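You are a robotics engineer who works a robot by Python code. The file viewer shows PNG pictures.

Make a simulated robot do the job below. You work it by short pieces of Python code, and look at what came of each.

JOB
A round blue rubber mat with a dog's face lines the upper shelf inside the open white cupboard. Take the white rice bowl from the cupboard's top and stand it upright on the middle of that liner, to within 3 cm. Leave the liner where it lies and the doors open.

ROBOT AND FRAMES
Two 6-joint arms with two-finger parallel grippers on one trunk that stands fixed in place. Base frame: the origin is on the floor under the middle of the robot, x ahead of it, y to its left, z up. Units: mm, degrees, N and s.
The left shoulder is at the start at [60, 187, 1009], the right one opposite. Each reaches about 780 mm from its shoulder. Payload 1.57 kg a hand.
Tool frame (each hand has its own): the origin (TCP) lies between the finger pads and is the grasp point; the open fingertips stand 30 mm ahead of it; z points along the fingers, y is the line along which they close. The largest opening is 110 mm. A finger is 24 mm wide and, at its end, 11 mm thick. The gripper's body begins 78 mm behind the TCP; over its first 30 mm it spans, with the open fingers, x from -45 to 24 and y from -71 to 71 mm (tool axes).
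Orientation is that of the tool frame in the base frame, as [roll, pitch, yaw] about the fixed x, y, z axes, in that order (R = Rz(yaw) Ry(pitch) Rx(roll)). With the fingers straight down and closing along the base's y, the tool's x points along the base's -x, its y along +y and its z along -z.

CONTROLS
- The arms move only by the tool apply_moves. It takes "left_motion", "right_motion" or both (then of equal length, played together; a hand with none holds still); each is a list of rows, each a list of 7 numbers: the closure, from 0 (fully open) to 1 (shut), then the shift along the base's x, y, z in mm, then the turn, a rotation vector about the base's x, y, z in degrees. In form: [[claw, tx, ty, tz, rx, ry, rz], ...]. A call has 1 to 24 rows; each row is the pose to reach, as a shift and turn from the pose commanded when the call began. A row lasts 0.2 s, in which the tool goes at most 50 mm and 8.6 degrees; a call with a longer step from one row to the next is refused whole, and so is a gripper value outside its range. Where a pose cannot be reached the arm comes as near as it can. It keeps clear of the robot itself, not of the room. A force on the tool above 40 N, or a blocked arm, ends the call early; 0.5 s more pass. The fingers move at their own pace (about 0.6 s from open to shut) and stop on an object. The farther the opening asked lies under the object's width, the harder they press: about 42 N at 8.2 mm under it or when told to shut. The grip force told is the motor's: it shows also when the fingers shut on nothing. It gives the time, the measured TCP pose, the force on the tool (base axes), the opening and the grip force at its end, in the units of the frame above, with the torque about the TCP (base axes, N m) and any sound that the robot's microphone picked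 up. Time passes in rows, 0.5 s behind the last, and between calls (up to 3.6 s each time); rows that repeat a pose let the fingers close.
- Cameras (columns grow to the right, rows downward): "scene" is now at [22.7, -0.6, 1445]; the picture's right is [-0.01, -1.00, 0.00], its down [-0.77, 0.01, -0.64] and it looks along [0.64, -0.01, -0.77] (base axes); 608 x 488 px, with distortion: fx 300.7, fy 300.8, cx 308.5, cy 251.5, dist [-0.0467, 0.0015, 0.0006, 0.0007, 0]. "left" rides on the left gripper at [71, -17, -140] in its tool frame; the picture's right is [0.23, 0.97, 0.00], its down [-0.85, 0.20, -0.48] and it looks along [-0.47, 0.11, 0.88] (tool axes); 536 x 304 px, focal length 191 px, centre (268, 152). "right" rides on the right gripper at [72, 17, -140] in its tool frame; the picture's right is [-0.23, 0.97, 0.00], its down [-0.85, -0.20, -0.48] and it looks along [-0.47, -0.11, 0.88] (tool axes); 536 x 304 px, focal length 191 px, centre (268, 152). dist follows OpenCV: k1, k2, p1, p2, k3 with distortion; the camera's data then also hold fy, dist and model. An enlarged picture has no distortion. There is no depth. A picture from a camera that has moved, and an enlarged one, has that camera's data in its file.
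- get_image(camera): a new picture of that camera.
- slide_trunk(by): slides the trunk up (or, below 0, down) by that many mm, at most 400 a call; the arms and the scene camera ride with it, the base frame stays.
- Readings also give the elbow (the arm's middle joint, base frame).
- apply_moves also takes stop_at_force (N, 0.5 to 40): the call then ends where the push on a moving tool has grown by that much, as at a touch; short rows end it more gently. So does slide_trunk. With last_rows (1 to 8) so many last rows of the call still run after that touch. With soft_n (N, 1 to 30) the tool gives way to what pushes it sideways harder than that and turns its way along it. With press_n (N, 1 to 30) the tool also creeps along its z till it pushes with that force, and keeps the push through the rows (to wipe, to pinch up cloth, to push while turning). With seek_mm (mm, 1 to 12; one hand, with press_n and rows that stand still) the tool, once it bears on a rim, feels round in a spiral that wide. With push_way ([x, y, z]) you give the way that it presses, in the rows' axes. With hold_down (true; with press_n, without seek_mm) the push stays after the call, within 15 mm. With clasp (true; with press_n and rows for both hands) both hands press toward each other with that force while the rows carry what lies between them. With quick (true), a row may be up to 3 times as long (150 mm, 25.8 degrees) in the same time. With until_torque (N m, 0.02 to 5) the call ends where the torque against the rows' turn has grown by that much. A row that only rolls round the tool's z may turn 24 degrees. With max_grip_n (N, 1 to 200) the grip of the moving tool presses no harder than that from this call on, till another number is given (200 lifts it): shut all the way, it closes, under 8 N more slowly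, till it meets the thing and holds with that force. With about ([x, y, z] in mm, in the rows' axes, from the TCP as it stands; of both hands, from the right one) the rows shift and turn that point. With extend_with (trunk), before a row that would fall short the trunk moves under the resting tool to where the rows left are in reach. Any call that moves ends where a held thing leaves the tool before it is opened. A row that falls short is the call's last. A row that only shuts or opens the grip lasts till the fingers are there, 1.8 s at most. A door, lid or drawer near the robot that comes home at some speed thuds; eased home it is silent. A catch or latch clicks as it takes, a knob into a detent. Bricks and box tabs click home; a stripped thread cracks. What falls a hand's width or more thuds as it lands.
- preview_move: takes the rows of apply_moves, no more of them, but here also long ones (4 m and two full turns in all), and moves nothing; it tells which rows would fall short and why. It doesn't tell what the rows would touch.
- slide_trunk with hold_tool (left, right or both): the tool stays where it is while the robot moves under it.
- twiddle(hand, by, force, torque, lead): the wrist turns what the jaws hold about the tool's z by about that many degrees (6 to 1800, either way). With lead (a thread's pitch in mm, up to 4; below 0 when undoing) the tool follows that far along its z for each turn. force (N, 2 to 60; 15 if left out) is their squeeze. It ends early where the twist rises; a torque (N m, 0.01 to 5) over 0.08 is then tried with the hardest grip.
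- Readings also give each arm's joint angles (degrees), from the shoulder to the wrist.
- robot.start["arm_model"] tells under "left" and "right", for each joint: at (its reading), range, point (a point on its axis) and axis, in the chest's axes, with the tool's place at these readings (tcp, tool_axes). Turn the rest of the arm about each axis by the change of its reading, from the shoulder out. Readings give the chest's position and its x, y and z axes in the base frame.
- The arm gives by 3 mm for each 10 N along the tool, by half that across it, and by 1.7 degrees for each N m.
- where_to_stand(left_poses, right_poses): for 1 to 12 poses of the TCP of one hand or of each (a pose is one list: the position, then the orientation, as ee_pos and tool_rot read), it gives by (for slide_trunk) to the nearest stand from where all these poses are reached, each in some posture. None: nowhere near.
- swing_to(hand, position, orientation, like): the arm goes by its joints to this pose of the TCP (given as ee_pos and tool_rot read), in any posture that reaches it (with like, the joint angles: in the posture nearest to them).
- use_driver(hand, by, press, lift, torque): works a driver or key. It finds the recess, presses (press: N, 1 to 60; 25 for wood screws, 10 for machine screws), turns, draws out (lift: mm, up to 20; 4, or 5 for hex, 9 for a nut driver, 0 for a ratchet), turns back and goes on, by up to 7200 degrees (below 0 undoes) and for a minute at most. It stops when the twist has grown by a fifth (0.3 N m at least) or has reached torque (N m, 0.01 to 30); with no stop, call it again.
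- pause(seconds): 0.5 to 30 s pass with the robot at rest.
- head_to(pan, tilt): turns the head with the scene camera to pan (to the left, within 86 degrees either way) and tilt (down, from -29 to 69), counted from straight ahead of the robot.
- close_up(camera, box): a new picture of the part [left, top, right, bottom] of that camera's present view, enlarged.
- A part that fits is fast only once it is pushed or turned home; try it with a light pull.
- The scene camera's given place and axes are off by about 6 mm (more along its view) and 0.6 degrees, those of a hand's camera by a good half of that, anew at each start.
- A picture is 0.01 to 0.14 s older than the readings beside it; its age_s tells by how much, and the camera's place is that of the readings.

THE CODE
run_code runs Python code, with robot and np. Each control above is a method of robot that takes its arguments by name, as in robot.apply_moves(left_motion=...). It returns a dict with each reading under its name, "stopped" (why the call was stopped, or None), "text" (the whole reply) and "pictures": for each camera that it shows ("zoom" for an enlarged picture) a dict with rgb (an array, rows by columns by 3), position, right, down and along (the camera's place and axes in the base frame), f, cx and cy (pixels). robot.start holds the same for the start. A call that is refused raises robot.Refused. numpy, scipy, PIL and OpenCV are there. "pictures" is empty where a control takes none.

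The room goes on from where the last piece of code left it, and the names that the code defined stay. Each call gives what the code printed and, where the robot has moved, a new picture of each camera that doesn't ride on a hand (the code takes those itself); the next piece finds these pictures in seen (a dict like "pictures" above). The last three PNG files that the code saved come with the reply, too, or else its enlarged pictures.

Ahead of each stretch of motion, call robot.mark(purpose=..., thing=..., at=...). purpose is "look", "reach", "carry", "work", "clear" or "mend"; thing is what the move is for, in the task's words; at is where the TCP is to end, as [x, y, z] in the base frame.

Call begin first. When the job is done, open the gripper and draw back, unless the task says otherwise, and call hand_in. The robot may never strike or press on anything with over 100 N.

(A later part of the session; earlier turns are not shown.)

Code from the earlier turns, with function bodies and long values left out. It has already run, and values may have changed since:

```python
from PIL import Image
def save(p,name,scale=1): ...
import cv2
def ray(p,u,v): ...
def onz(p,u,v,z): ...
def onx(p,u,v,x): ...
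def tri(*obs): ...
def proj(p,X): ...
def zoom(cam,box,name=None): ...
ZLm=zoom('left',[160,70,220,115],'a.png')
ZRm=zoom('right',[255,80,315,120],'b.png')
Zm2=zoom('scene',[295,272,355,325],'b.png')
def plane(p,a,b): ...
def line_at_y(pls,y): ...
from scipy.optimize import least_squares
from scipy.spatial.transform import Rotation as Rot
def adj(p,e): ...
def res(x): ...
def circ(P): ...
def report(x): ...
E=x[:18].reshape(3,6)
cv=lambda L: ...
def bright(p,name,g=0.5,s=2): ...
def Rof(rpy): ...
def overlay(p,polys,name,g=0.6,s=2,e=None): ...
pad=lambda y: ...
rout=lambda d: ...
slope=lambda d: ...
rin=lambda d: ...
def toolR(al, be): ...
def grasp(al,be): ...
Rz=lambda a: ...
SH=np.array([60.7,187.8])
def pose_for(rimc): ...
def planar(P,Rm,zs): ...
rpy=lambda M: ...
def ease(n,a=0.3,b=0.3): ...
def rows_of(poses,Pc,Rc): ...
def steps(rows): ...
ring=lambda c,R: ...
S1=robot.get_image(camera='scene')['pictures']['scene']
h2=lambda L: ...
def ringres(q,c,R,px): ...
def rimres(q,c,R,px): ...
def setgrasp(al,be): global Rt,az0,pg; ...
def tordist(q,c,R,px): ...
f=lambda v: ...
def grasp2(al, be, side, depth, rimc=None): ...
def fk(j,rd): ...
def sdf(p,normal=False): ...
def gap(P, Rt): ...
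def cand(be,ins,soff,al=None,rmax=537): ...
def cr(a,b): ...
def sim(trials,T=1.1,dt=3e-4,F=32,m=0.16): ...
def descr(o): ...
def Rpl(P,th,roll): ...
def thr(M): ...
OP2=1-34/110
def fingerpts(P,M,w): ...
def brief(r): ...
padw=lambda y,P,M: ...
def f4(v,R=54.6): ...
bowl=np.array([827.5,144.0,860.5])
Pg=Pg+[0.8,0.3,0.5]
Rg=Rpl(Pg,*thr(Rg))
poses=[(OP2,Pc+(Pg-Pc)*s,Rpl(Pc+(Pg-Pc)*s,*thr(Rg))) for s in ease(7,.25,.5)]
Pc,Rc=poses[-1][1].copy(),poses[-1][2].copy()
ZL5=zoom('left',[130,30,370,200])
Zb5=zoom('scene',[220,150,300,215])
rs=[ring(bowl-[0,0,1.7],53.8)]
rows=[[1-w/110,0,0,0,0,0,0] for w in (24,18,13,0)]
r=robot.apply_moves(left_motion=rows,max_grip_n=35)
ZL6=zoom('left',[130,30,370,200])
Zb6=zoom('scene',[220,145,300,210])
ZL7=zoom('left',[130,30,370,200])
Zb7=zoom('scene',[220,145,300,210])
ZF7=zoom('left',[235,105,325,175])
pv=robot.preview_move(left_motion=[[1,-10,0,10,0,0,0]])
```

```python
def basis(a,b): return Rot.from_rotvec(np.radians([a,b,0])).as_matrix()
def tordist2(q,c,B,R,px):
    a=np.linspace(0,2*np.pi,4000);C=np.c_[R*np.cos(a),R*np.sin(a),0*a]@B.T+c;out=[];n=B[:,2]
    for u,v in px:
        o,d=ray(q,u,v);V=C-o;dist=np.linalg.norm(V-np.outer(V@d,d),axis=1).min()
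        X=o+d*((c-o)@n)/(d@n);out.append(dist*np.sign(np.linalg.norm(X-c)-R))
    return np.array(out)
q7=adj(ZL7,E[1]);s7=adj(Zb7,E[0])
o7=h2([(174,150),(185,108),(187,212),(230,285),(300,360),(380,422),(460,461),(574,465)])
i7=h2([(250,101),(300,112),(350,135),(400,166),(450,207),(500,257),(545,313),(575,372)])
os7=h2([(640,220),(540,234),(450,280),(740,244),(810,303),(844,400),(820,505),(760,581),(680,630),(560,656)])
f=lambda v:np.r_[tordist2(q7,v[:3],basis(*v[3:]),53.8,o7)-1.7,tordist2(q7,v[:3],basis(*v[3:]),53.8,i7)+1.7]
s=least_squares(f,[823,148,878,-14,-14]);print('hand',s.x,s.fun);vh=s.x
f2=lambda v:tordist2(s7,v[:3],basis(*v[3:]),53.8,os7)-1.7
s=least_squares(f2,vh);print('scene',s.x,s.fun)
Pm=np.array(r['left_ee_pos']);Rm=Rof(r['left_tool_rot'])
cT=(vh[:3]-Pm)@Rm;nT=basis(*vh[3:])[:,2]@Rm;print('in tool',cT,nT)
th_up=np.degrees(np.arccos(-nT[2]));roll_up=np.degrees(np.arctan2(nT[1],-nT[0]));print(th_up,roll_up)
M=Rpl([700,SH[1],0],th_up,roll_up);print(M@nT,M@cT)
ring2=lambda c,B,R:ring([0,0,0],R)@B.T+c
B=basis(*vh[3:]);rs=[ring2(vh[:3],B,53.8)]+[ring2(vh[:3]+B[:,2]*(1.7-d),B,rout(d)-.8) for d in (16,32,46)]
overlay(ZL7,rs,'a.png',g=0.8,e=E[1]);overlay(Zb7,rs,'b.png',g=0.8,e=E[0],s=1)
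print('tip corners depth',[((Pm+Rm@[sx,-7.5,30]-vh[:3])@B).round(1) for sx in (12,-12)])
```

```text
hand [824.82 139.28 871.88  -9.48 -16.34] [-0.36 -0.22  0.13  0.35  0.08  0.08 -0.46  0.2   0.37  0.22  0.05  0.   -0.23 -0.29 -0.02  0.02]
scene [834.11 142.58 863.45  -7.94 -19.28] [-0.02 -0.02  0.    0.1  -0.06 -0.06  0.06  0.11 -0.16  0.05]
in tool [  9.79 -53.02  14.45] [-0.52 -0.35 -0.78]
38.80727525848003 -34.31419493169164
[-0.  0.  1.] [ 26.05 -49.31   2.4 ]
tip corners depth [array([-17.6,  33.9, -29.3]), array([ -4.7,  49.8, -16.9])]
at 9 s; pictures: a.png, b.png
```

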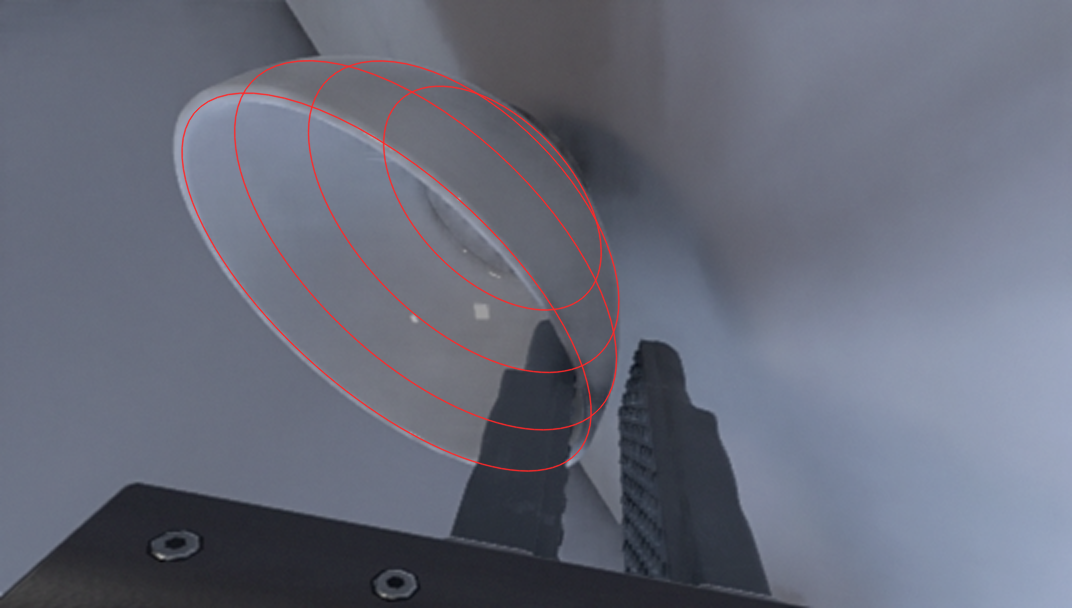

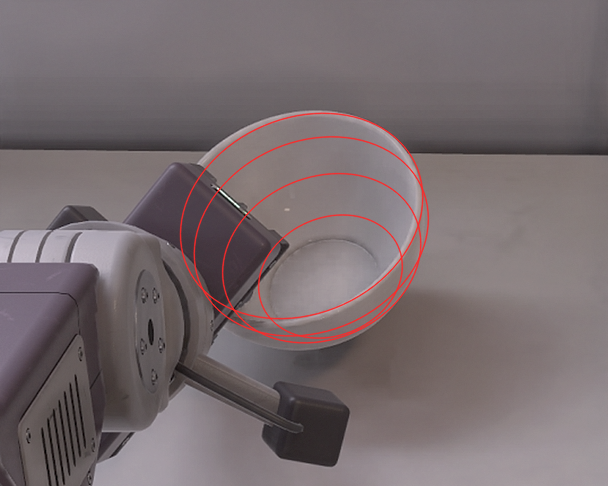

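```python
def pose_bowl(C,th,roll):
    P=np.array(C,float)
    for i in range(15):
        M=Rpl(P,th,roll);P=np.array(C)-M@cT
    return P,Rpl(P,th,roll)
TH,RO=38.3,-34.8
Pr,Rr=pose_bowl([420,55,965],TH,RO);print(Pr)
a0=np.array(thr(Rc));a1=np.array([TH,RO]);ctrl=np.array([725,184,935])
def arc(fn,ss):
    u=np.linspace(0,1,500);Q=np.array([fn(k) for k in u]);L=np.r_[0,np.cumsum(np.linalg.norm(np.diff(Q,axis=0),axis=1))]
    return [fn(np.interp(s*L[-1],L,u)) for s in ss]
sm=lambda t:(lambda k:k*k*(3-2*k))(np.clip(t,0,1))
ss=ease(16,.35,.3);Ps=arc(lambda s:(1-s)**2*Pc+2*s*(1-s)*ctrl+s*s*Pr,ss)
poses=[(1,P,Rpl(P,*(a0+(a1-a0)*sm(s/.6)))) for s,P in zip(ss,Ps)]
for cl,P,M in poses:
    C=P+M@cT;n=M@nT;print(P.round(),planar(P,M,1009)[1],'bowl',C.round(),'foot z',round(C[2]-54*n[2]-25*np.hypot(*n[:2])))
rows=rows_of(poses,Pc,Rc);print(steps(rows))
print(robot.preview_move(left_motion=rows)['text'])
```

```text
[405.25 108.78 962.57]
[792. 184. 855.] [75.5 34.2 15.4] bowl [823. 142. 874.] foot z 815
[785. 184. 863.] [71.2 41.6 12.5] bowl [816. 141. 882.] foot z 822
[771. 183. 874.] [65.5 50.8  9.5] bowl [802. 140. 892.] foot z 833
[751. 180. 887.] [58.9 60.6  7.7] bowl [782. 137. 903.] foot z 845
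[723. 176. 900.] [51.8 70.2  7.7] bowl [753. 131. 914.] foot z 856
[689. 170. 913.] [44.3 79.2  9.8] bowl [717. 123. 924.] foot z 866
[652. 163. 924.] [37.4 87.  12.6] bowl [679. 115. 931.] foot z 875
[615. 156. 933.] [30.9 94.6 14.6] bowl [640. 106. 937.] foot z 882
[578. 148. 940.] [ 24.2 103.   14.4] bowl [600.  97. 943.] foot z 889
[540. 140. 947.] [ 17.3 112.3  12. ] bowl [562.  88. 949.] foot z 895
[503. 131. 952.] [ 10.5 121.   10.2] bowl [523.  79. 955.] foot z 900
[468. 123. 956.] [  4.1 128.3   9.3] bowl [486.  71. 959.] foot z 905
[441. 117. 959.] [ -1.  133.6   9.1] bowl [457.  64. 962.] foot z 907
[421. 112. 961.] [ -4.7 137.2   9.2] bowl [437.  59. 964.] foot z 909
[409. 110. 962.] [ -7.  139.2   9.5] bowl [424.  56. 965.] foot z 910
[405. 109. 963.] [ -7.8 139.9   9.6] bowl [420.  55. 965.] foot z 911
(array([ 3.5, 10.4, 17.3, 24.2, 31.2, 37.5, 38.8, 38.8, 38.8, 38.8, 38.8, 36.2, 28.3, 20.2, 12.1,  4. ]), array([0. , 0.2, 0.8, 1.9, 3.4, 5. , 5.3, 4.5, 2.8, 1.4, 1.6, 1.7, 1.6, 1.3, 0.8, 0.3]))
every row is in reach
at 9 s; pictures: scene
```

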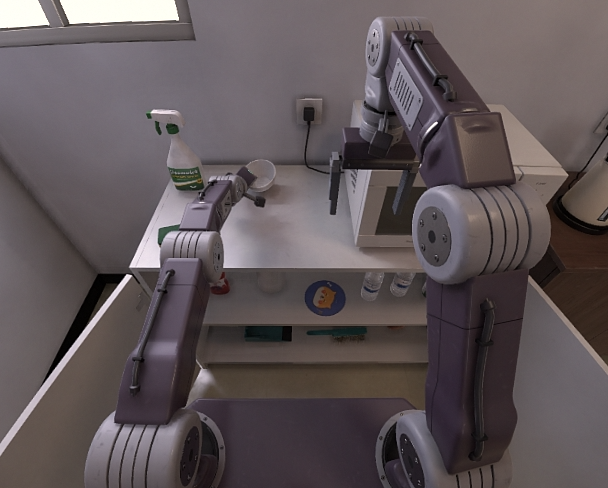

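```python
Pst=Pc.copy();curve=lambda s:(1-s)**2*Pst+2*s*(1-s)*ctrl+s*s*Pr
S1_=0.3
ss=ease(8,.4,.3);Ps=arc(curve,ss*S1_)
poses=[(1,P,Rpl(P,*(a0+(a1-a0)*s**1.2))) for s,P in zip(ss,Ps)]
for cl,P,M in poses:
    C=P+M@cT;n=M@nT;print(P.round(),planar(P,M,1009)[1],'foot z',round(C[2]-54*n[2]-25*np.hypot(*n[:2])))
rows=rows_of(poses,Pc,Rc);print(steps(rows))
pv=robot.preview_move(left_motion=rows)['text'];print(pv)
if 'every row is in reach' in pv and min(planar(P,M,1009)[1][1] for cl,P,M in poses)>30:
    robot.mark(purpose='carry',thing='white rice bowl',at=[float(v) for v in Pr])
    r=robot.apply_moves(left_motion=rows);brief(r)
    Pc,Rc=poses[-1][1].copy(),poses[-1][2].copy()
    def held_rings(r):
        Pm=np.array(r['left_ee_pos']);Rm=Rof(r['left_tool_rot']);n=Rm@nT;a=np.cross(n,[0,1,0]);a/=np.linalg.norm(a);B=np.c_[a,np.cross(n,a),n]
        return [ring2(Pm+Rm@cT,B,53.8)]
    ZL8=zoom('left',[130,30,370,200]);u,v=proj(S1,Pc+Rc@cT)[0];Zb8=zoom('scene',[int(u-45),int(v-30),int(u+45),int(v+40)])
    overlay(ZL8,held_rings(r),'a.png',g=0.8,e=E[1]);overlay(Zb8,held_rings(r),'b.png',g=0.8,e=E[0],s=2)
```

```text
[792. 184. 855.] [75.6 33.8 16. ] foot z 815
[784. 184. 863.] [71.5 39.8 15.1] foot z 822
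[769. 182. 875.] [66.  47.3 15.4] foot z 832
[749. 180. 888.] [60.1 54.4 17.2] foot z 842
[727. 177. 898.] [55.  59.8 20.2] foot z 850
[706. 173. 907.] [50.8 63.9 23.8] foot z 857
[692. 171. 912.] [48.4 66.1 26.4] foot z 861
[687. 170. 914.] [47.6 66.7 27.4] foot z 862
(array([ 3.8, 11.3, 18.9, 24. , 24.2, 23.4, 15.1,  5. ]), array([0.3, 1.4, 2.9, 4.2, 4.6, 4.7, 3.2, 1.1]))
every row is in reach
t 10.6
stopped None
left_ee_pos [685.1, 167.1, 914.6]
left_tool_rot [-156.1, 30.4, -140.2]
left_ft_force [-0.6, 1.0, -2.4]
left_wrist_torque [0.11, 0.05, 0.01]
left_grip_width 12.8
left_finger_force 28.6
left_joint angles [-1.9, 46.7, 0.0, 67.6, -0.7, 27.7, 35.7]
left_elbow [290.0, 179.6, 1179.7]
right_ee_pos [446.8, -118.0, 1093.0]
chest position [2.4, -0.9, 1008.2]
>> left joints allow a turn about the tool's z of: [200.0, -140.0]
at 11 s; pictures: scene, a.png, b.png
```

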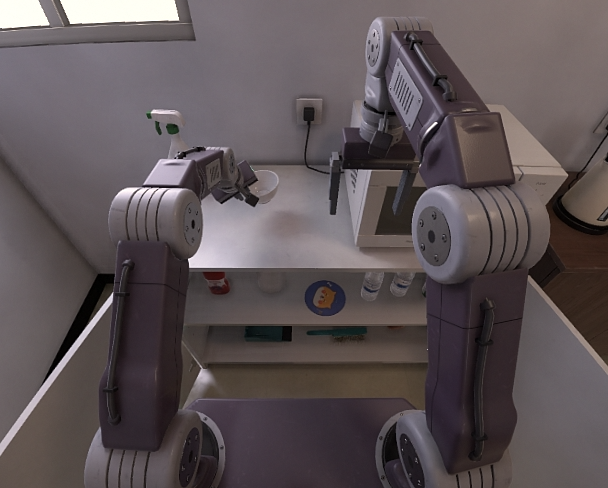

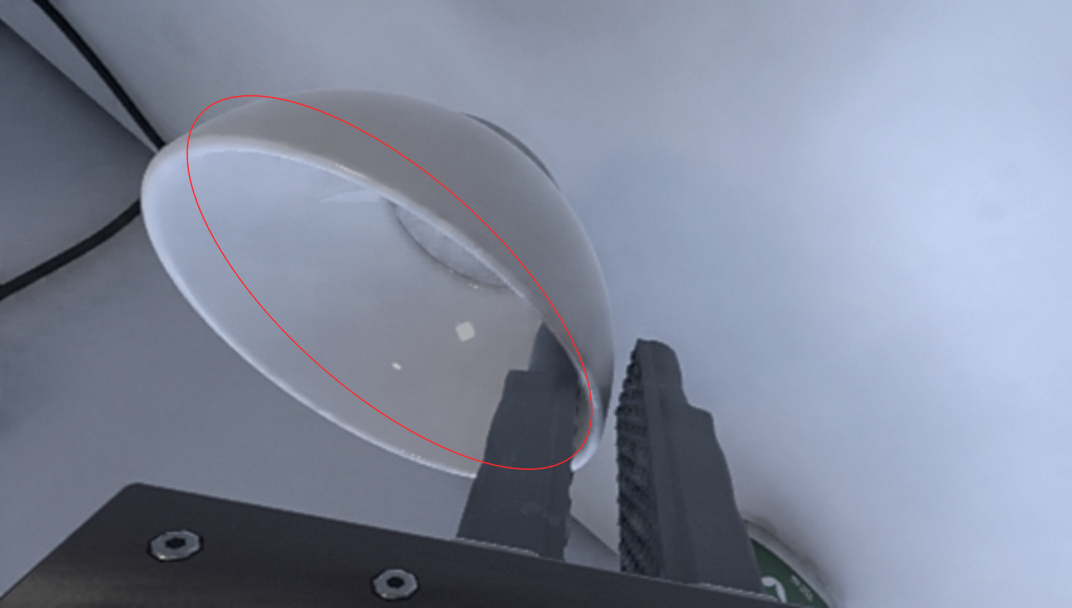

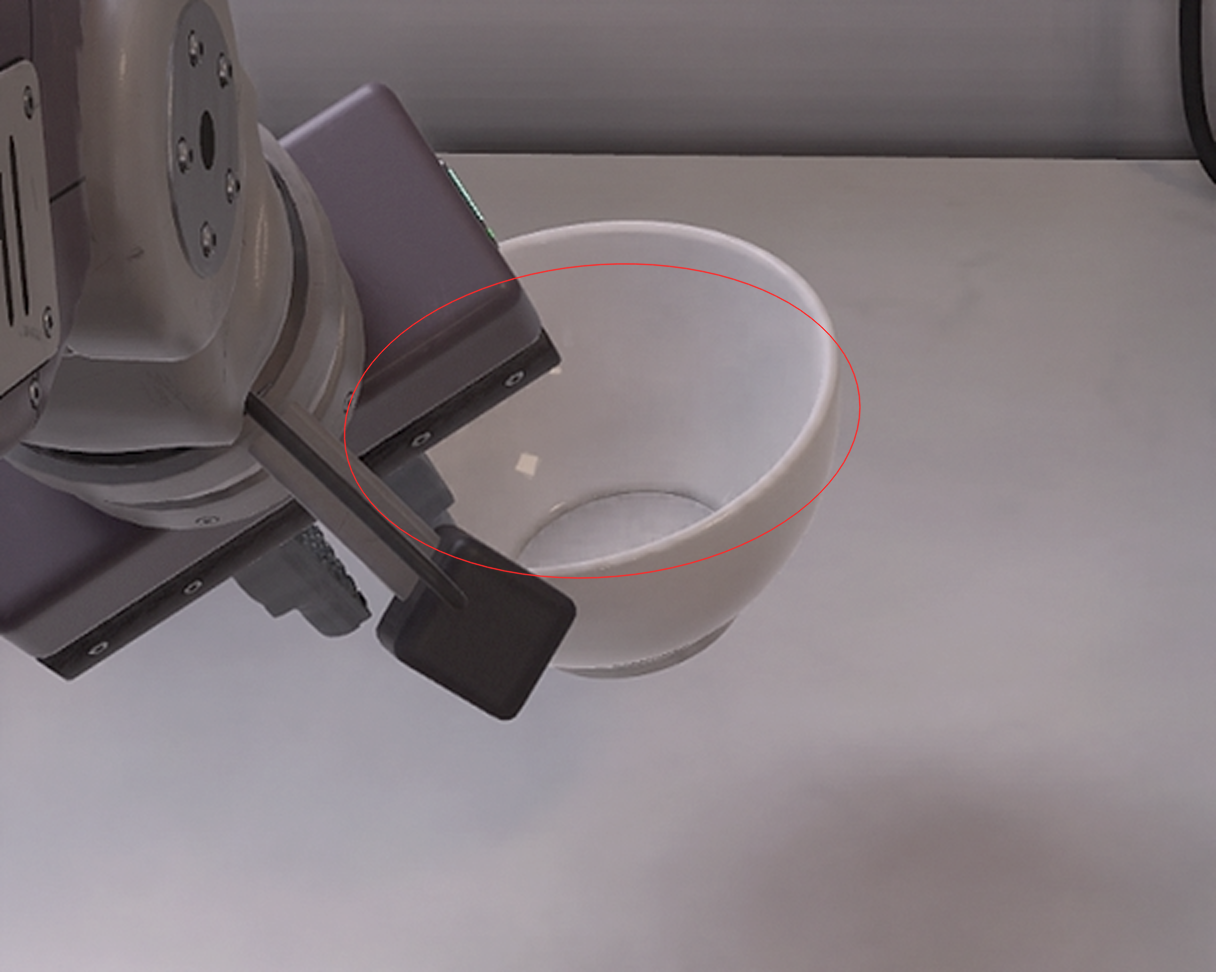

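```python
def fit_held(Z,outer,inner,r,Zs=None,souter=None):
    q=adj(Z,E[1]);Pm=np.array(r['left_ee_pos']);Rm=Rof(r['left_tool_rot']);n0=Rm@nT
    f=lambda v:np.r_[tordist2(q,v[:3],basis(*v[3:]),53.8,outer)-1.7,tordist2(q,v[:3],basis(*v[3:]),53.8,inner)+1.7]
    s=least_squares(f,[*(Pm+Rm@cT),-57*n0[1],57*n0[0]]);v=s.x;print('hand',v,s.fun)
    if Zs is not None:
        qs_=adj(Zs,E[0]);s2=least_squares(lambda w:np.r_[tordist2(qs_,w[:3],basis(*w[3:]),54.3,souter)-1.7,(w[:3]-v[:3])/30],v);print('scene',s2.x,s2.fun)
    c_=(v[:3]-Pm)@Rm;B=basis(*v[3:]);n_=B[:,2]@Rm
    print('in tool',c_,n_,'upright at',np.degrees(np.arccos(-n_[2])),np.degrees(np.arctan2(n_[1],-n_[0])))
    print('tip corners',[((Pm+Rm@[sx,-r['left_grip_width']/2,30]-v[:3])@B).round(1) for sx in (12,-12)])
    return c_,n_
o8=h2([(141,200),(152,160),(160,266),(210,331),(280,392),(360,440),(450,471),(578,470)])
i8=h2([(220,151),(280,157),(340,176),(400,203),(450,235),(500,275),(545,323),(580,378)])
os8=h2([(520,238),(630,220),(720,233),(790,272),(826,318),(838,375),(820,445),(770,502),(700,545),(600,573)])
cT,nT=fit_held(ZL8,o8,i8,r,Zb8,os8)
r=robot.pause(seconds=1.5);brief(r)
ZL9=zoom('left',[130,30,370,200]);overlay(ZL9,held_rings(r),'a.png',g=0.8,e=E[1])
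d=np.abs(ZL9['rgb'].astype(float)-ZL8['rgb']).mean(2);Image.fromarray(np.clip(d*6,0,255).astype(np.uint8)).save('b.png')
```

```text
hand [710.81 120.03 923.61  -7.56  -2.83] [-0.29 -0.03  0.05  0.09  0.33  0.25 -0.8   0.37  0.18  0.04 -0.02  0.19  0.06 -0.04 -0.23 -0.2 ]
scene [721.55 123.93 912.96  -4.84  -3.41] [-0.54  0.29  0.48 -0.03 -0.34 -0.45  0.35  0.32  0.15 -0.49  0.36  0.13 -0.36]
in tool [  4.39 -53.39   9.41] [-0.54 -0.22 -0.81] upright at 35.60655633471429 -21.69531260781183
tip corners [array([-14.1,  39.1, -31. ]), array([  2.4,  50.7, -18. ])]
t 12.1
stopped None
left_ee_pos [685.8, 167.1, 915.2]
left_tool_rot [-155.9, 30.5, -140.1]
left_ft_force [0.0, -0.4, -2.4]
left_wrist_torque [0.14, 0.03, -0.01]
left_grip_width 12.8
left_finger_force 29.2
left_joint angles [-1.9, 46.5, 0.0, 67.8, -0.7, 27.5, 35.7]
left_elbow [290.7, 178.8, 1180.9]
right_ee_pos [446.8, -118.0, 1093.1]
chest position [2.5, -0.9, 1008.2]
at 12 s; pictures: scene, a.png, b.png
```

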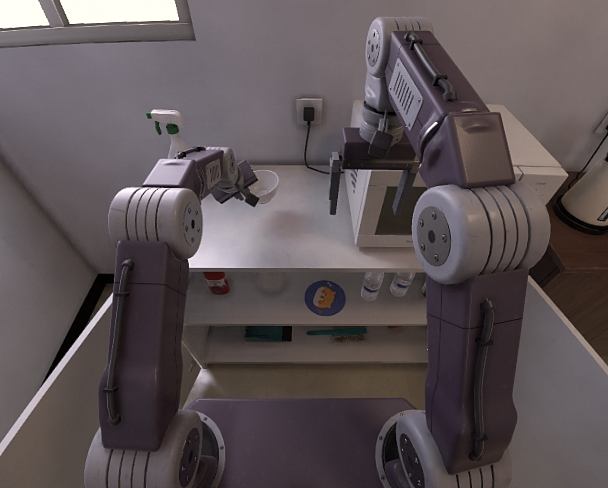

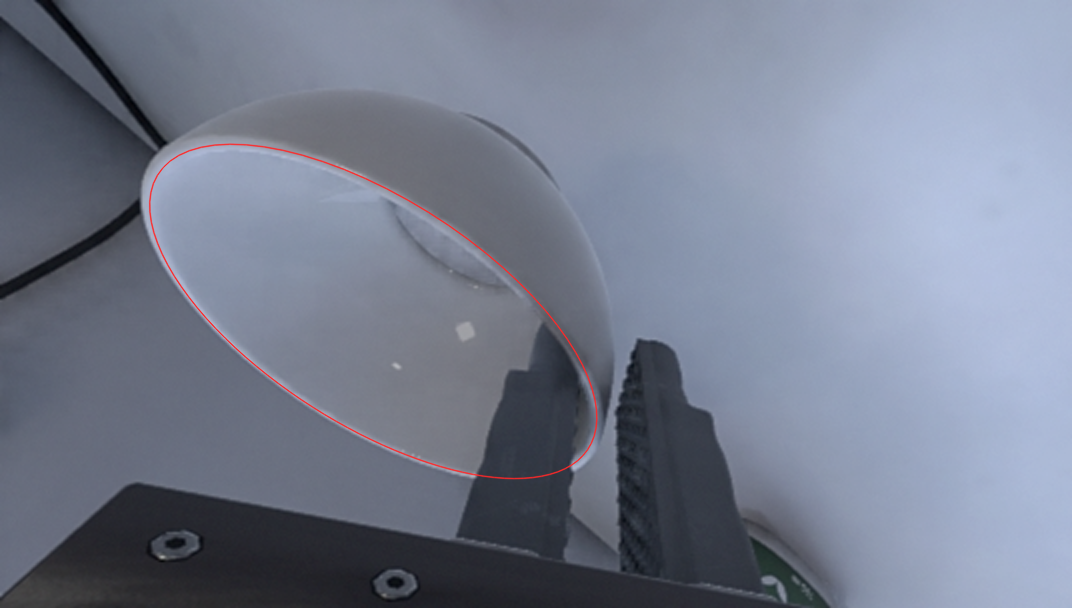

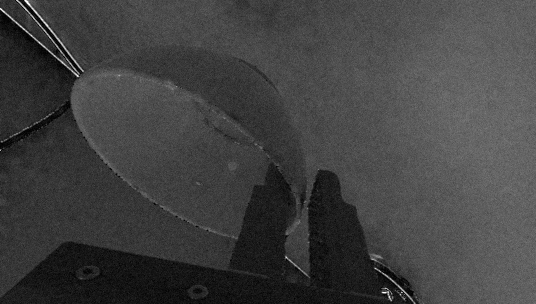

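```python
TH,RO=36.5,-23.5
Pr,Rr=pose_bowl([420,55,960],TH,RO);print(Pr)
a0=np.array(thr(Rc));a1=np.array([TH,RO])
poses=[]
for s in ease(12,.35,.35):
    P=Pc+(Pr-Pc)*s;poses.append((1,P,Rpl(P,*(a0+(a1-a0)*sm(s/.6)))))
print([planar(P,M,1009)[1] for cl,P,M in poses[::3]],planar(Pr,Rr,1009))
rows=rows_of(poses,Pc,Rc);print(steps(rows))
pv=robot.preview_move(left_motion=rows)['text'];print(pv)
assert 'every row is in reach' in pv
robot.mark(purpose='carry',thing='white rice bowl',at=[float(v) for v in Pr])
r=robot.apply_moves(left_motion=rows);brief(r)
Pc,Rc=poses[-1][1].copy(),poses[-1][2].copy()
L10=robot.get_image(camera='left')['pictures']['left'];R10=robot.get_image(camera='right')['pictures']['right']
liner=np.array([622.4,-85.1,452.5])
ed=lambda x,z:np.array([[x,y,z] for y in np.linspace(-300,300,13)])
ovl=lambda:held_rings(r)+[ring(liner,78.7),ed(504,799),ed(504,781),ed(513.5,450.4)]
overlay(L10,ovl(),'a.png',g=0.7,e=E[1]);overlay(R10,ovl(),'b.png',g=0.7,e=E[2])
```

```text
[412.13 108.75 957.3 ]
[array([46.6, 68.6, 26.5]), array([33.4, 90.7, 18.3]), array([ 14.2, 117.3,  11.9]), array([ -1.8, 134.6,  10.7])] (array([ 271.,  140., 1153.]), array([ -5.2, 137.4,  11.2]))
(array([ 4.4, 13.1, 21.8, 30.5, 36.4, 36.6, 36.6, 36.4, 30.5, 21.8, 13.1,  4.4]), array([0.1, 0.6, 1.6, 3.3, 4.5, 3.9, 2.1, 1.6, 1.6, 1.3, 0.8, 0.3]))
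every row is in reach
t 14.8
stopped None
left_ee_pos [410.3, 108.0, 961.7]
left_tool_rot [-163.1, 33.1, -163.9]
left_ft_force [0.3, -0.3, -2.1]
left_wrist_torque [0.09, 0.02, -0.01]
left_grip_width 12.8
left_finger_force 28.7
left_joint angles [-12.6, -6.3, 0.0, 137.4, 1.2, 12.1, 22.4]
left_elbow [61.3, 186.4, 1298.0]
right_ee_pos [446.4, -118.0, 1093.3]
chest position [1.3, 0.0, 1009.0]
>> left joints allow a turn about the tool's z of: [200.0, -150.0]
at 15 s; pictures: scene, a.png, b.png
```

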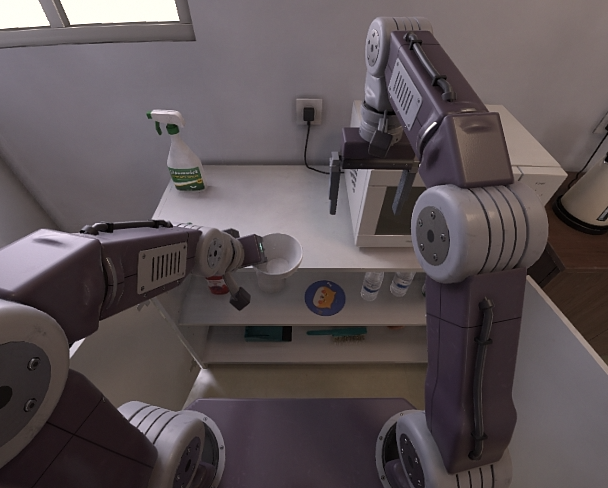

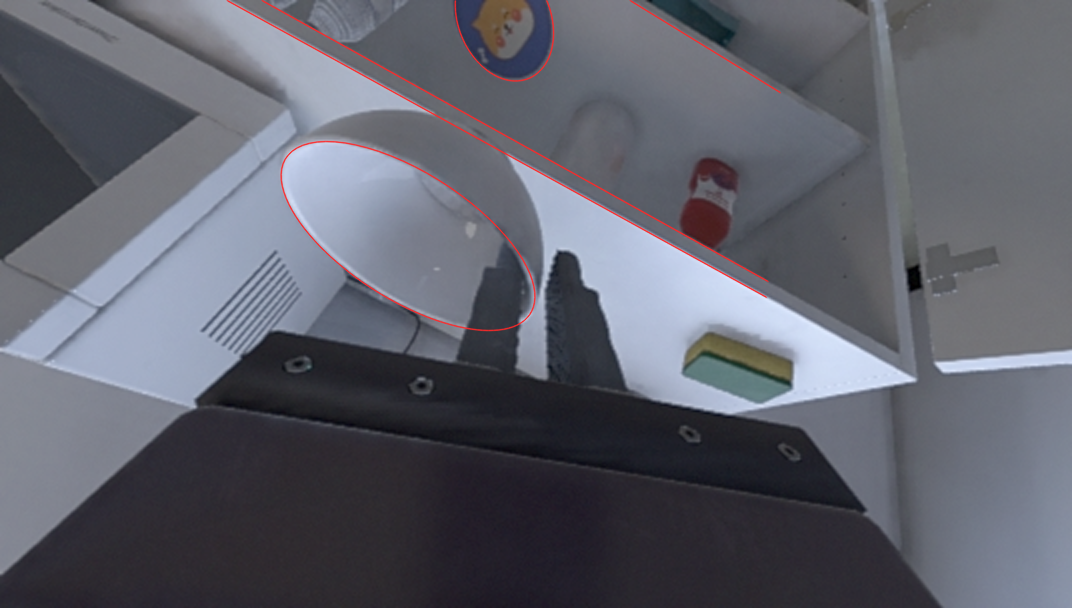

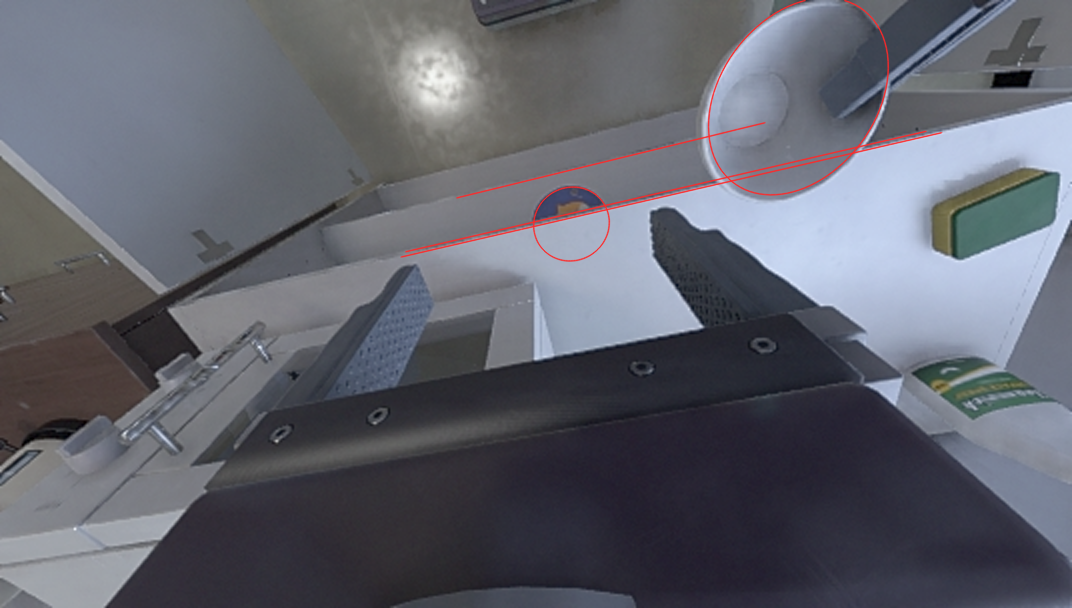

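```python
robot.mark(purpose='carry',thing='white rice bowl',at=[float(v) for v in Pc-[0,0,250]])
r=robot.slide_trunk(by=-250);brief(r)
Pc=Pc-[0,0,250]
L11=robot.get_image(camera='left')['pictures']['left'];R11=robot.get_image(camera='right')['pictures']['right'];S11=robot.get_image(camera='scene')['pictures']['scene']
overlay(L11,ovl(),'a.png',g=0.7,e=E[1]);overlay(R11,ovl(),'b.png',g=0.7,e=E[2]);overlay(S11,ovl(),'c.png',g=0.7,e=E[0])
```

```text
t 18.4
stopped None
left_ee_pos [409.8, 108.3, 710.0]
left_tool_rot [-163.4, 33.0, -164.1]
left_ft_force [-0.2, -0.6, -1.9]
left_wrist_torque [0.1, 0.05, -0.01]
left_grip_width 12.8
left_finger_force 28.6
left_joint angles [-12.6, -6.3, 0.0, 137.4, 0.7, 12.3, 22.9]
left_elbow [63.7, 188.3, 1047.9]
right_ee_pos [445.9, -118.8, 844.6]
chest position [0.5, 0.2, 759.7]
at 18 s; pictures: scene, a.png, b.png, c.png
```

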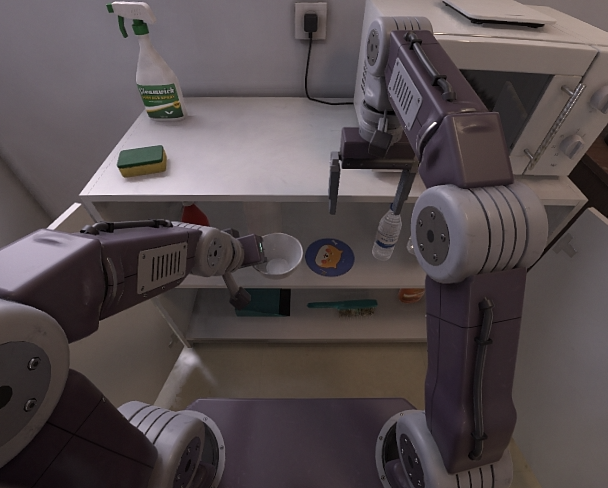

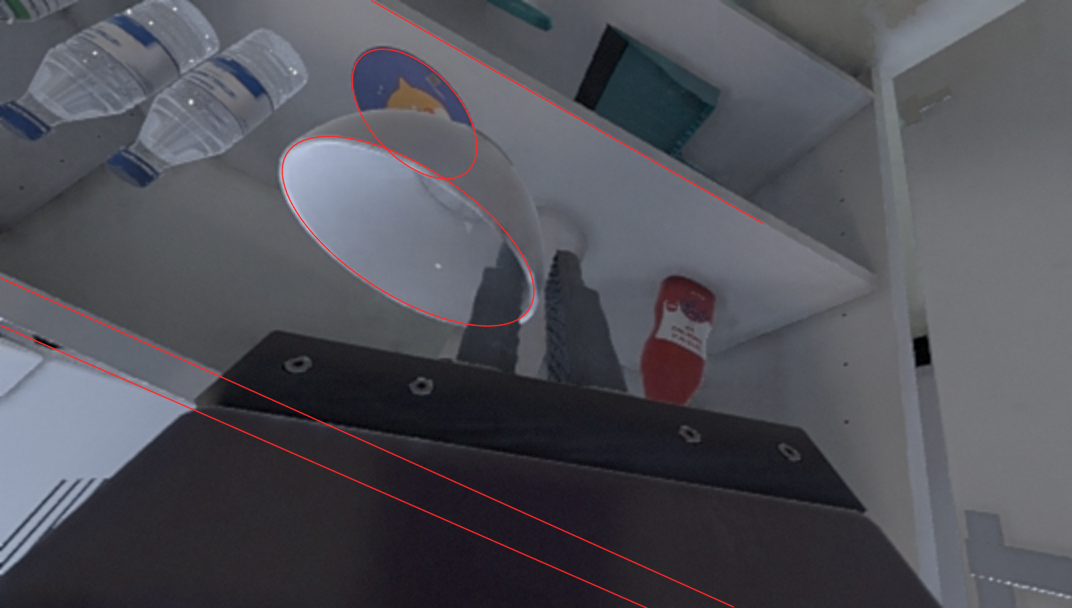

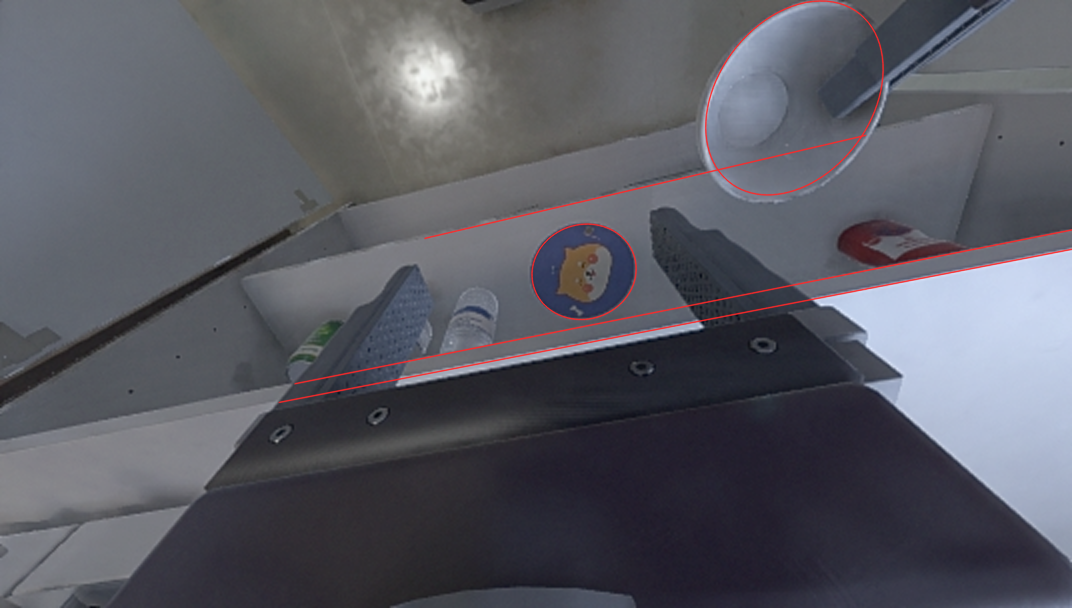

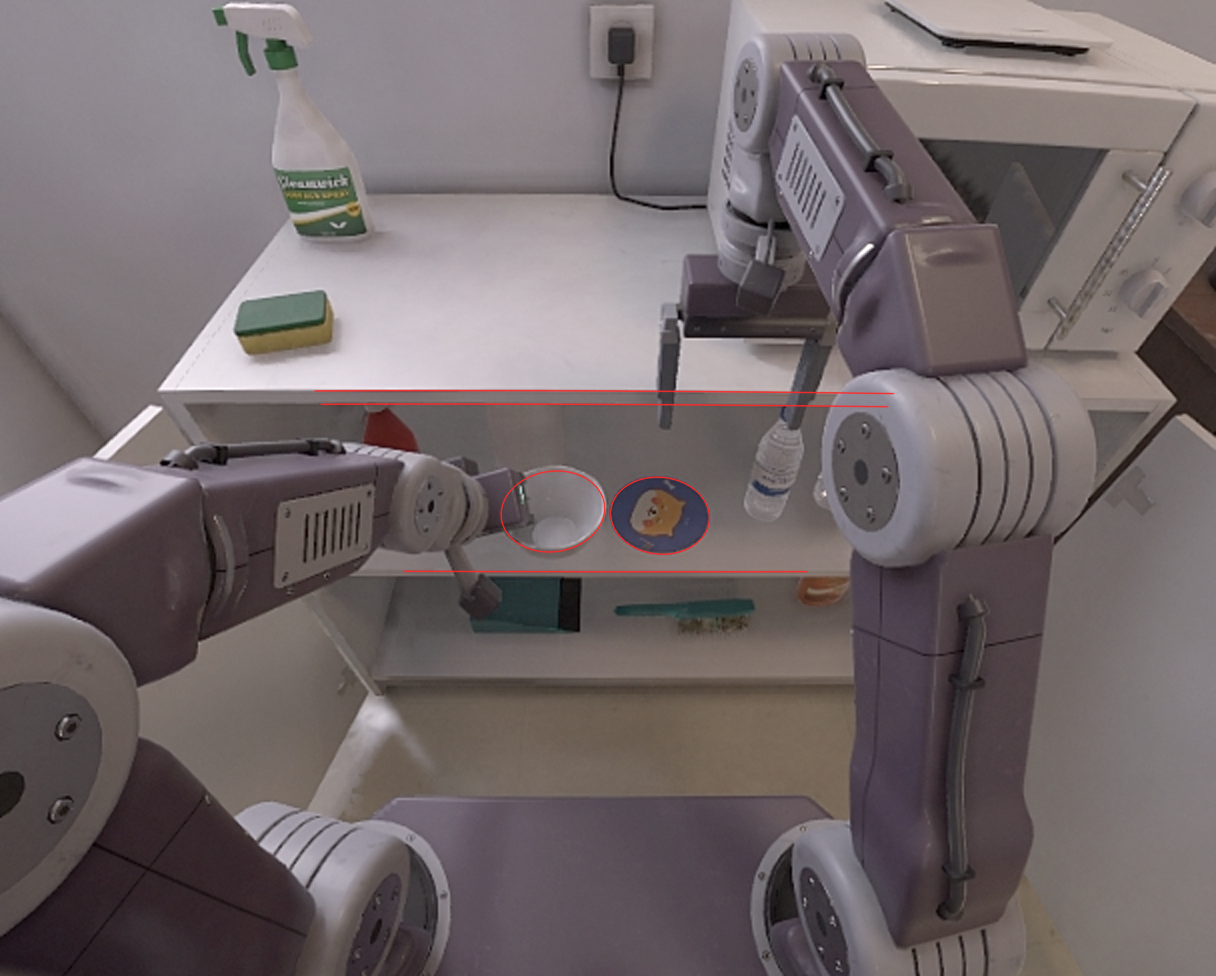

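```python
Zs12=zoom('scene',[245,215,360,295]);ZR12=zoom('right',[335,0,465,110]);ZA12=zoom('scene',[80,205,270,335])
ZRm12=zoom('right',[255,105,330,165]);ZLm12=zoom('left',[165,15,250,75])
P_,M_,ps=fk(r['left_joint angles'],r);Wr=ps[5];fa=ps[4]-ps[5];fa/=np.linalg.norm(fa);side=np.cross([0,0,1],fa);side/=np.linalg.norm(side);upv=np.cross(fa,side)
print(P_,Wr,fa,side,upv)
seg=lambda a,b:np.array([Wr+fa*t+upv*a+side*b for t in (30,160)])
wr=np.array([Wr+side*28+38*(np.cos(a)*fa+np.sin(a)*upv) for a in np.linspace(0,6.3,50)])
overlay(ZA12,[seg(33,28),seg(-33,28),seg(50,0),wr],'c.png',g=.7,e=E[0])
overlay(Zs12,[],'a.png',g=.8);overlay(ZR12,[],'b.png',g=.9)
```

```text
[408.53 108.57 712.85] [267.16 140.73 907.86] [-0.74  0.16  0.66] [-0.22 -0.98  0.  ] [ 0.64 -0.14  0.75]
at 18 s; pictures: c.png, a.png, b.png
```

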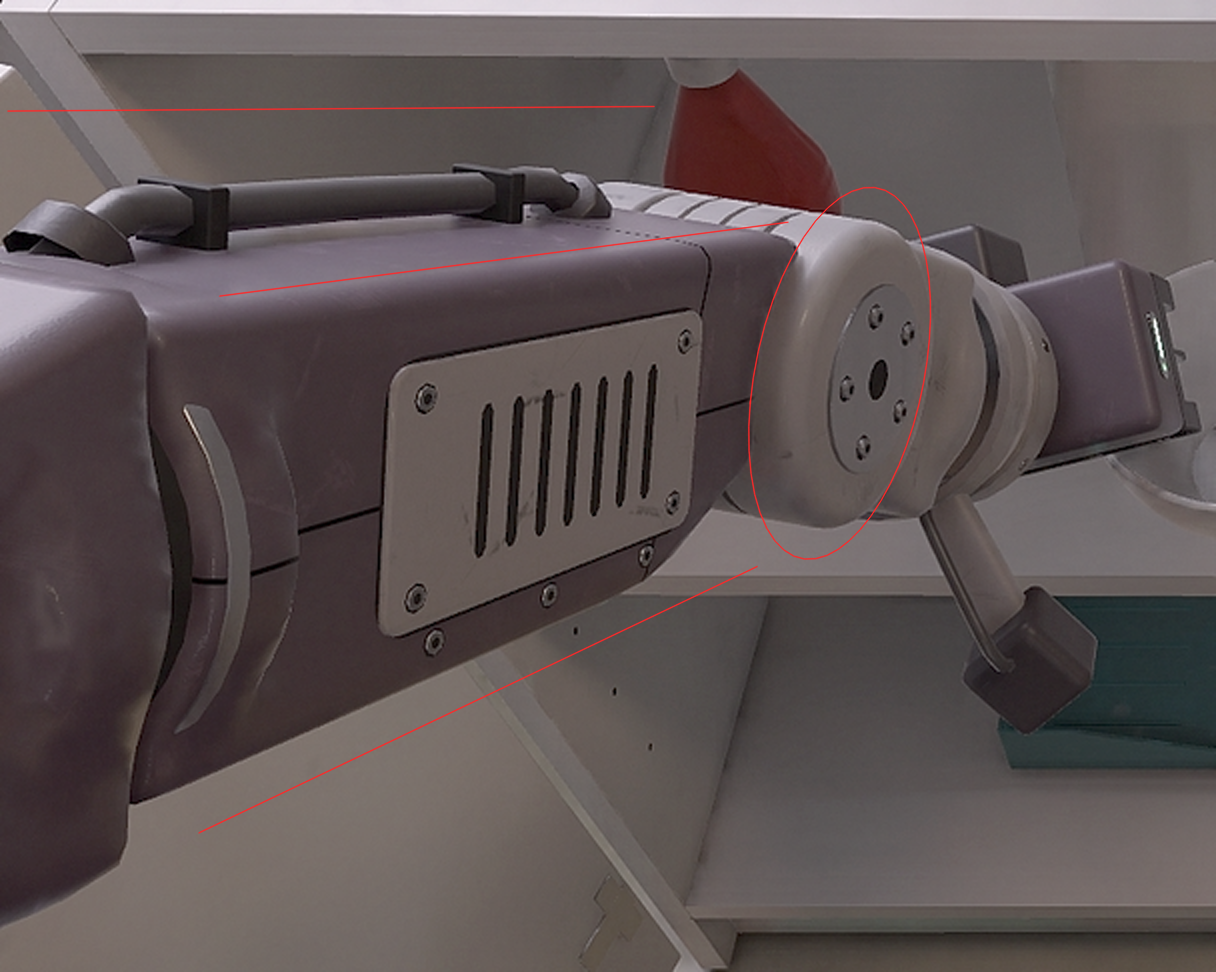

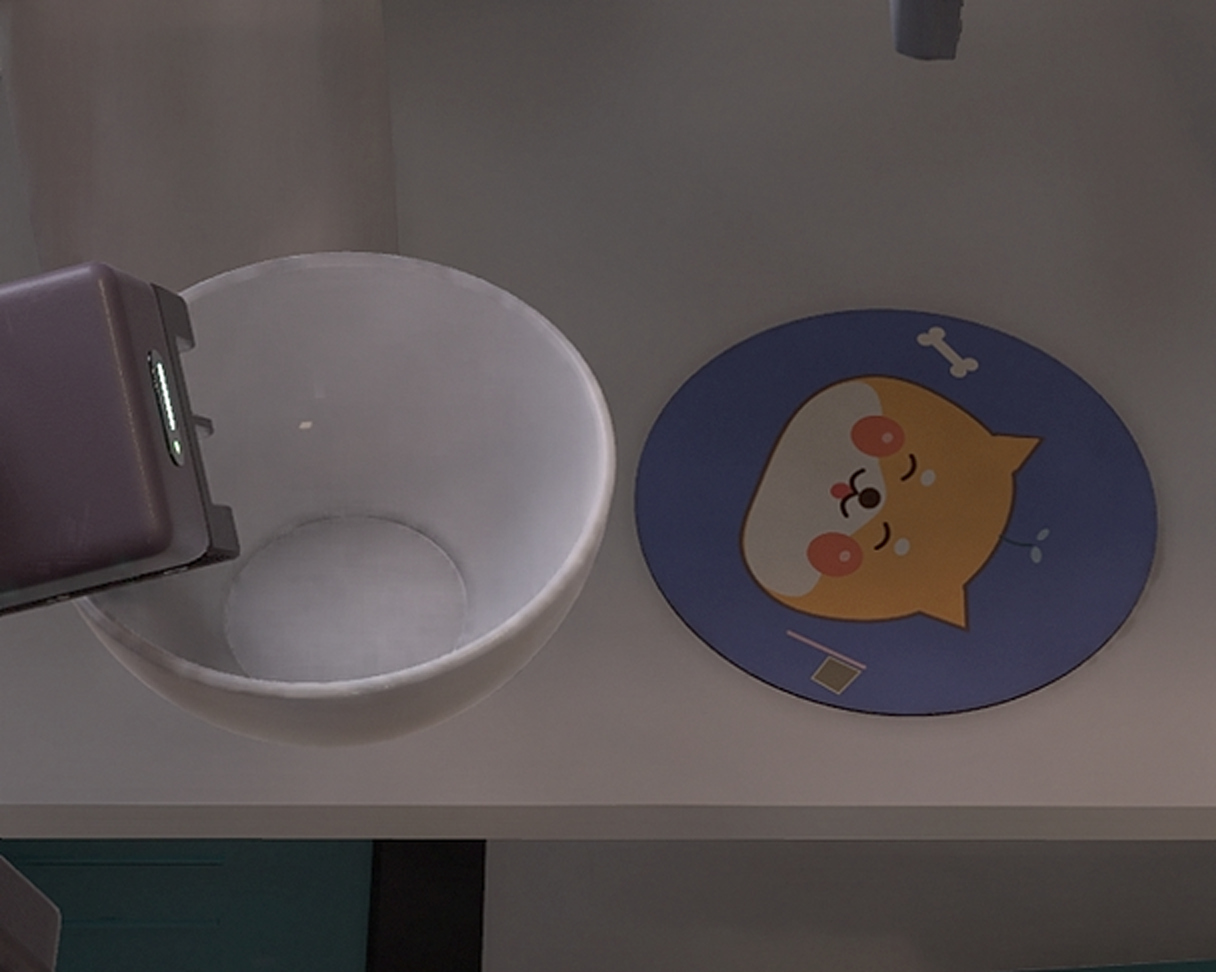

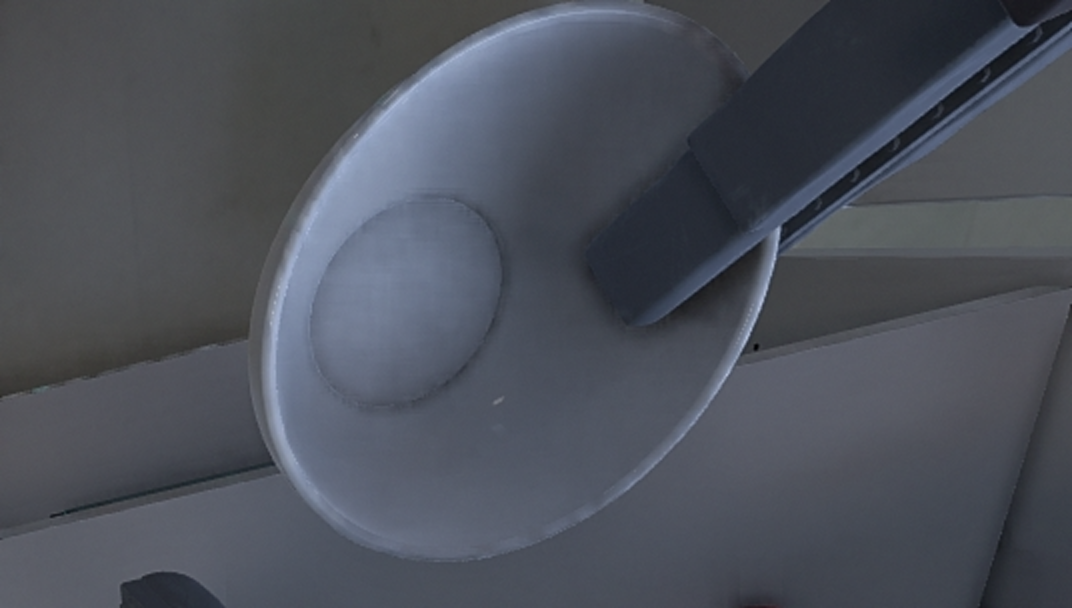

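```python
ZL12=zoom('left',[130,30,370,200])
qS,qR,qL=adj(Zs12,E[0]),adj(ZR12,E[2]),adj(ZL12,E[1])
oS=h2([(220,274),(345,251),(450,267),(540,312),(595,378),(616,455),(600,545),(540,623),(450,677),(320,699),(200,683),(110,636)])
bS=h2([(228,615),(250,553),(300,521),(350,514),(410,527),(455,567),(468,608),(240,665)])
oR=h2([(261,375),(288,240),(350,132),(450,48),(540,8),(700,25),(776,260),(740,357),(680,442),(600,510),(460,561),(360,544),(290,485)])
bR=h2([(310,325),(335,255),(380,210),(435,196),(485,217),(503,265),(485,335),(440,388),(380,407),(330,385)])
def fall(v):
    B=basis(*v[3:5]);c=v[:3];R=v[5];cb=c-B[:,2]*v[6];dS=v[8:11];dR=v[11:14]
    return np.r_[tordist2(qL,c,B,R,o8)-1.7,tordist2(qL,c,B,R,i8)+1.7,tordist2(qS,c+dS,B,R,oS)-1.7,tordist2(qS,cb+dS,B,v[7],bS),tordist2(qR,c+dR,B,R,oR)-1.7,tordist2(qR,cb+dR,B,v[7],bR),dS/8,dR/8]
s=least_squares(fall,[418,55,712,0,0,54,47,25,0,0,0,0,0,0]);v=s.x;print(v,s.fun.std())
Pm=np.array(r['left_ee_pos']);Rm=Rof(r['left_tool_rot'])
cT=(v[:3]-Pm)@Rm;nT=basis(*v[3:5])[:,2]@Rm;RB=v[5]
th_up=np.degrees(np.arccos(-nT[2]));roll_up=np.degrees(np.arctan2(nT[1],-nT[0]));print(cT,nT,th_up,roll_up)
print('flag',tri((adj(Zm2,E[0]),261,372),(qS,417.5,337),(adj(ZLm,E[1]),302.5,122),(adj(ZRm,E[2]),284,118)))
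def blue(Z,e,z):
    a=cv2.GaussianBlur(Z['rgb'],(0,0),1).astype(float);m=((a[...,2]-a[...,0])/(a[...,2]+1)>0.22).astype(np.uint8)
    cs_,_=cv2.findContours(m,cv2.RETR_EXTERNAL,cv2.CHAIN_APPROX_NONE);k=max(cs_,key=cv2.contourArea)[::8,0]
    c,R,e_=circ([onz(adj(Z,e),u,v,z) for u,v in k]);return c,R.round(1),e_.std().round(1)
for z in (447,452,457): print(z,blue(Zs12,E[0],z),blue(ZRm12,E[2],z))
def clearance(P,M,zs=759.7):
    W,j=planar(P,M,zs);W=P-243*M[:,2];f=np.radians(j[0]+j[1]);h=np.r_[(P[:2]-SH)/np.linalg.norm(P[:2]-SH),0];Zv=np.array([0,0,1.])
    fa=-(h*np.sin(f)+Zv*np.cos(f));sd_=np.cross(Zv,fa);sd_/=np.linalg.norm(sd_);up=np.cross(fa,sd_)
    Q=[W+fa*t+up*a+sd_*b for t in np.linspace(0,240,49) for a,b in ((32,30),(32,-30))]+[W+fa*t+up*43 for t in np.linspace(50,170,25)]
    Q+=[W+sd_*34+33*(np.cos(a)*fa+np.sin(a)*up) for a in np.linspace(0,6.3,40)]+[W+M@[42*np.cos(a),42*np.sin(a),t] for a in np.linspace(0,6.3,20) for t in (50,80,110)]
    Q+=[P+M@[a,b,t] for a in (-50,30) for b in (-75,75) for t in (-78,-135)]
    Q=np.array(Q);d=np.hypot(np.maximum(0,504-Q[:,0]),np.maximum(0,np.maximum(781-Q[:,2],Q[:,2]-800))).min()
    dr=min(np.linalg.norm(Q-[446,-55,z],axis=1).min() for z in (814,850,890,925,960))
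    return j,round(d),round(dr)
for th in (34,35,36,37,38):
    for dz in (0,15): print(th,dz,clearance(*pose_bowl([620,-85,509+dz],th,roll_up)))
```

```text
[421.36  54.56 711.64  -0.67  -0.32  55.33  47.86  25.33   0.02   0.4    0.94  -0.34   0.5    1.05] 0.33784609607369426
[  2.13 -53.52  12.47] [-0.54 -0.23 -0.81] 36.0542009680321 -22.75298706565693
flag (array([557.4, -64.5, 452.8]), [0.2, 0.4, 0.3, 0.2])
447 (array([626.86, -85.99]), np.float64(78.1), np.float64(0.4)) (array([624.95, -85.81]), np.float64(80.0), np.float64(0.3))
452 (array([622.82, -85.44]), np.float64(77.6), np.float64(0.4)) (array([622.62, -85.95]), np.float64(79.2), np.float64(0.3))
457 (array([618.78, -84.89]), np.float64(77.1), np.float64(0.4)) (array([620.29, -86.09]), np.float64(78.5), np.float64(0.3))
34 0 (array([60.8, 76.1,  9.1]), 16, 62)
34 15 (array([58.6, 76.7, 10.7]), 9, 59)
35 0 (array([60.5, 77.4,  7. ]), 19, 64)
35 15 (array([58.4, 78. ,  8.6]), 12, 60)
36 0 (array([60.4, 78.6,  5. ]), 23, 65)
36 15 (array([58.2, 79.3,  6.5]), 16, 61)
37 0 (array([60.3, 79.8,  2.9]), 26, 67)
37 15 (array([58.1, 80.5,  4.4]), 19, 63)
38 0 (array([60.2, 81. ,  0.9]), 29, 68)
38 15 (array([58. , 81.7,  2.4]), 23, 64)
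at 18 s; pictures: 086_zoom.png
```

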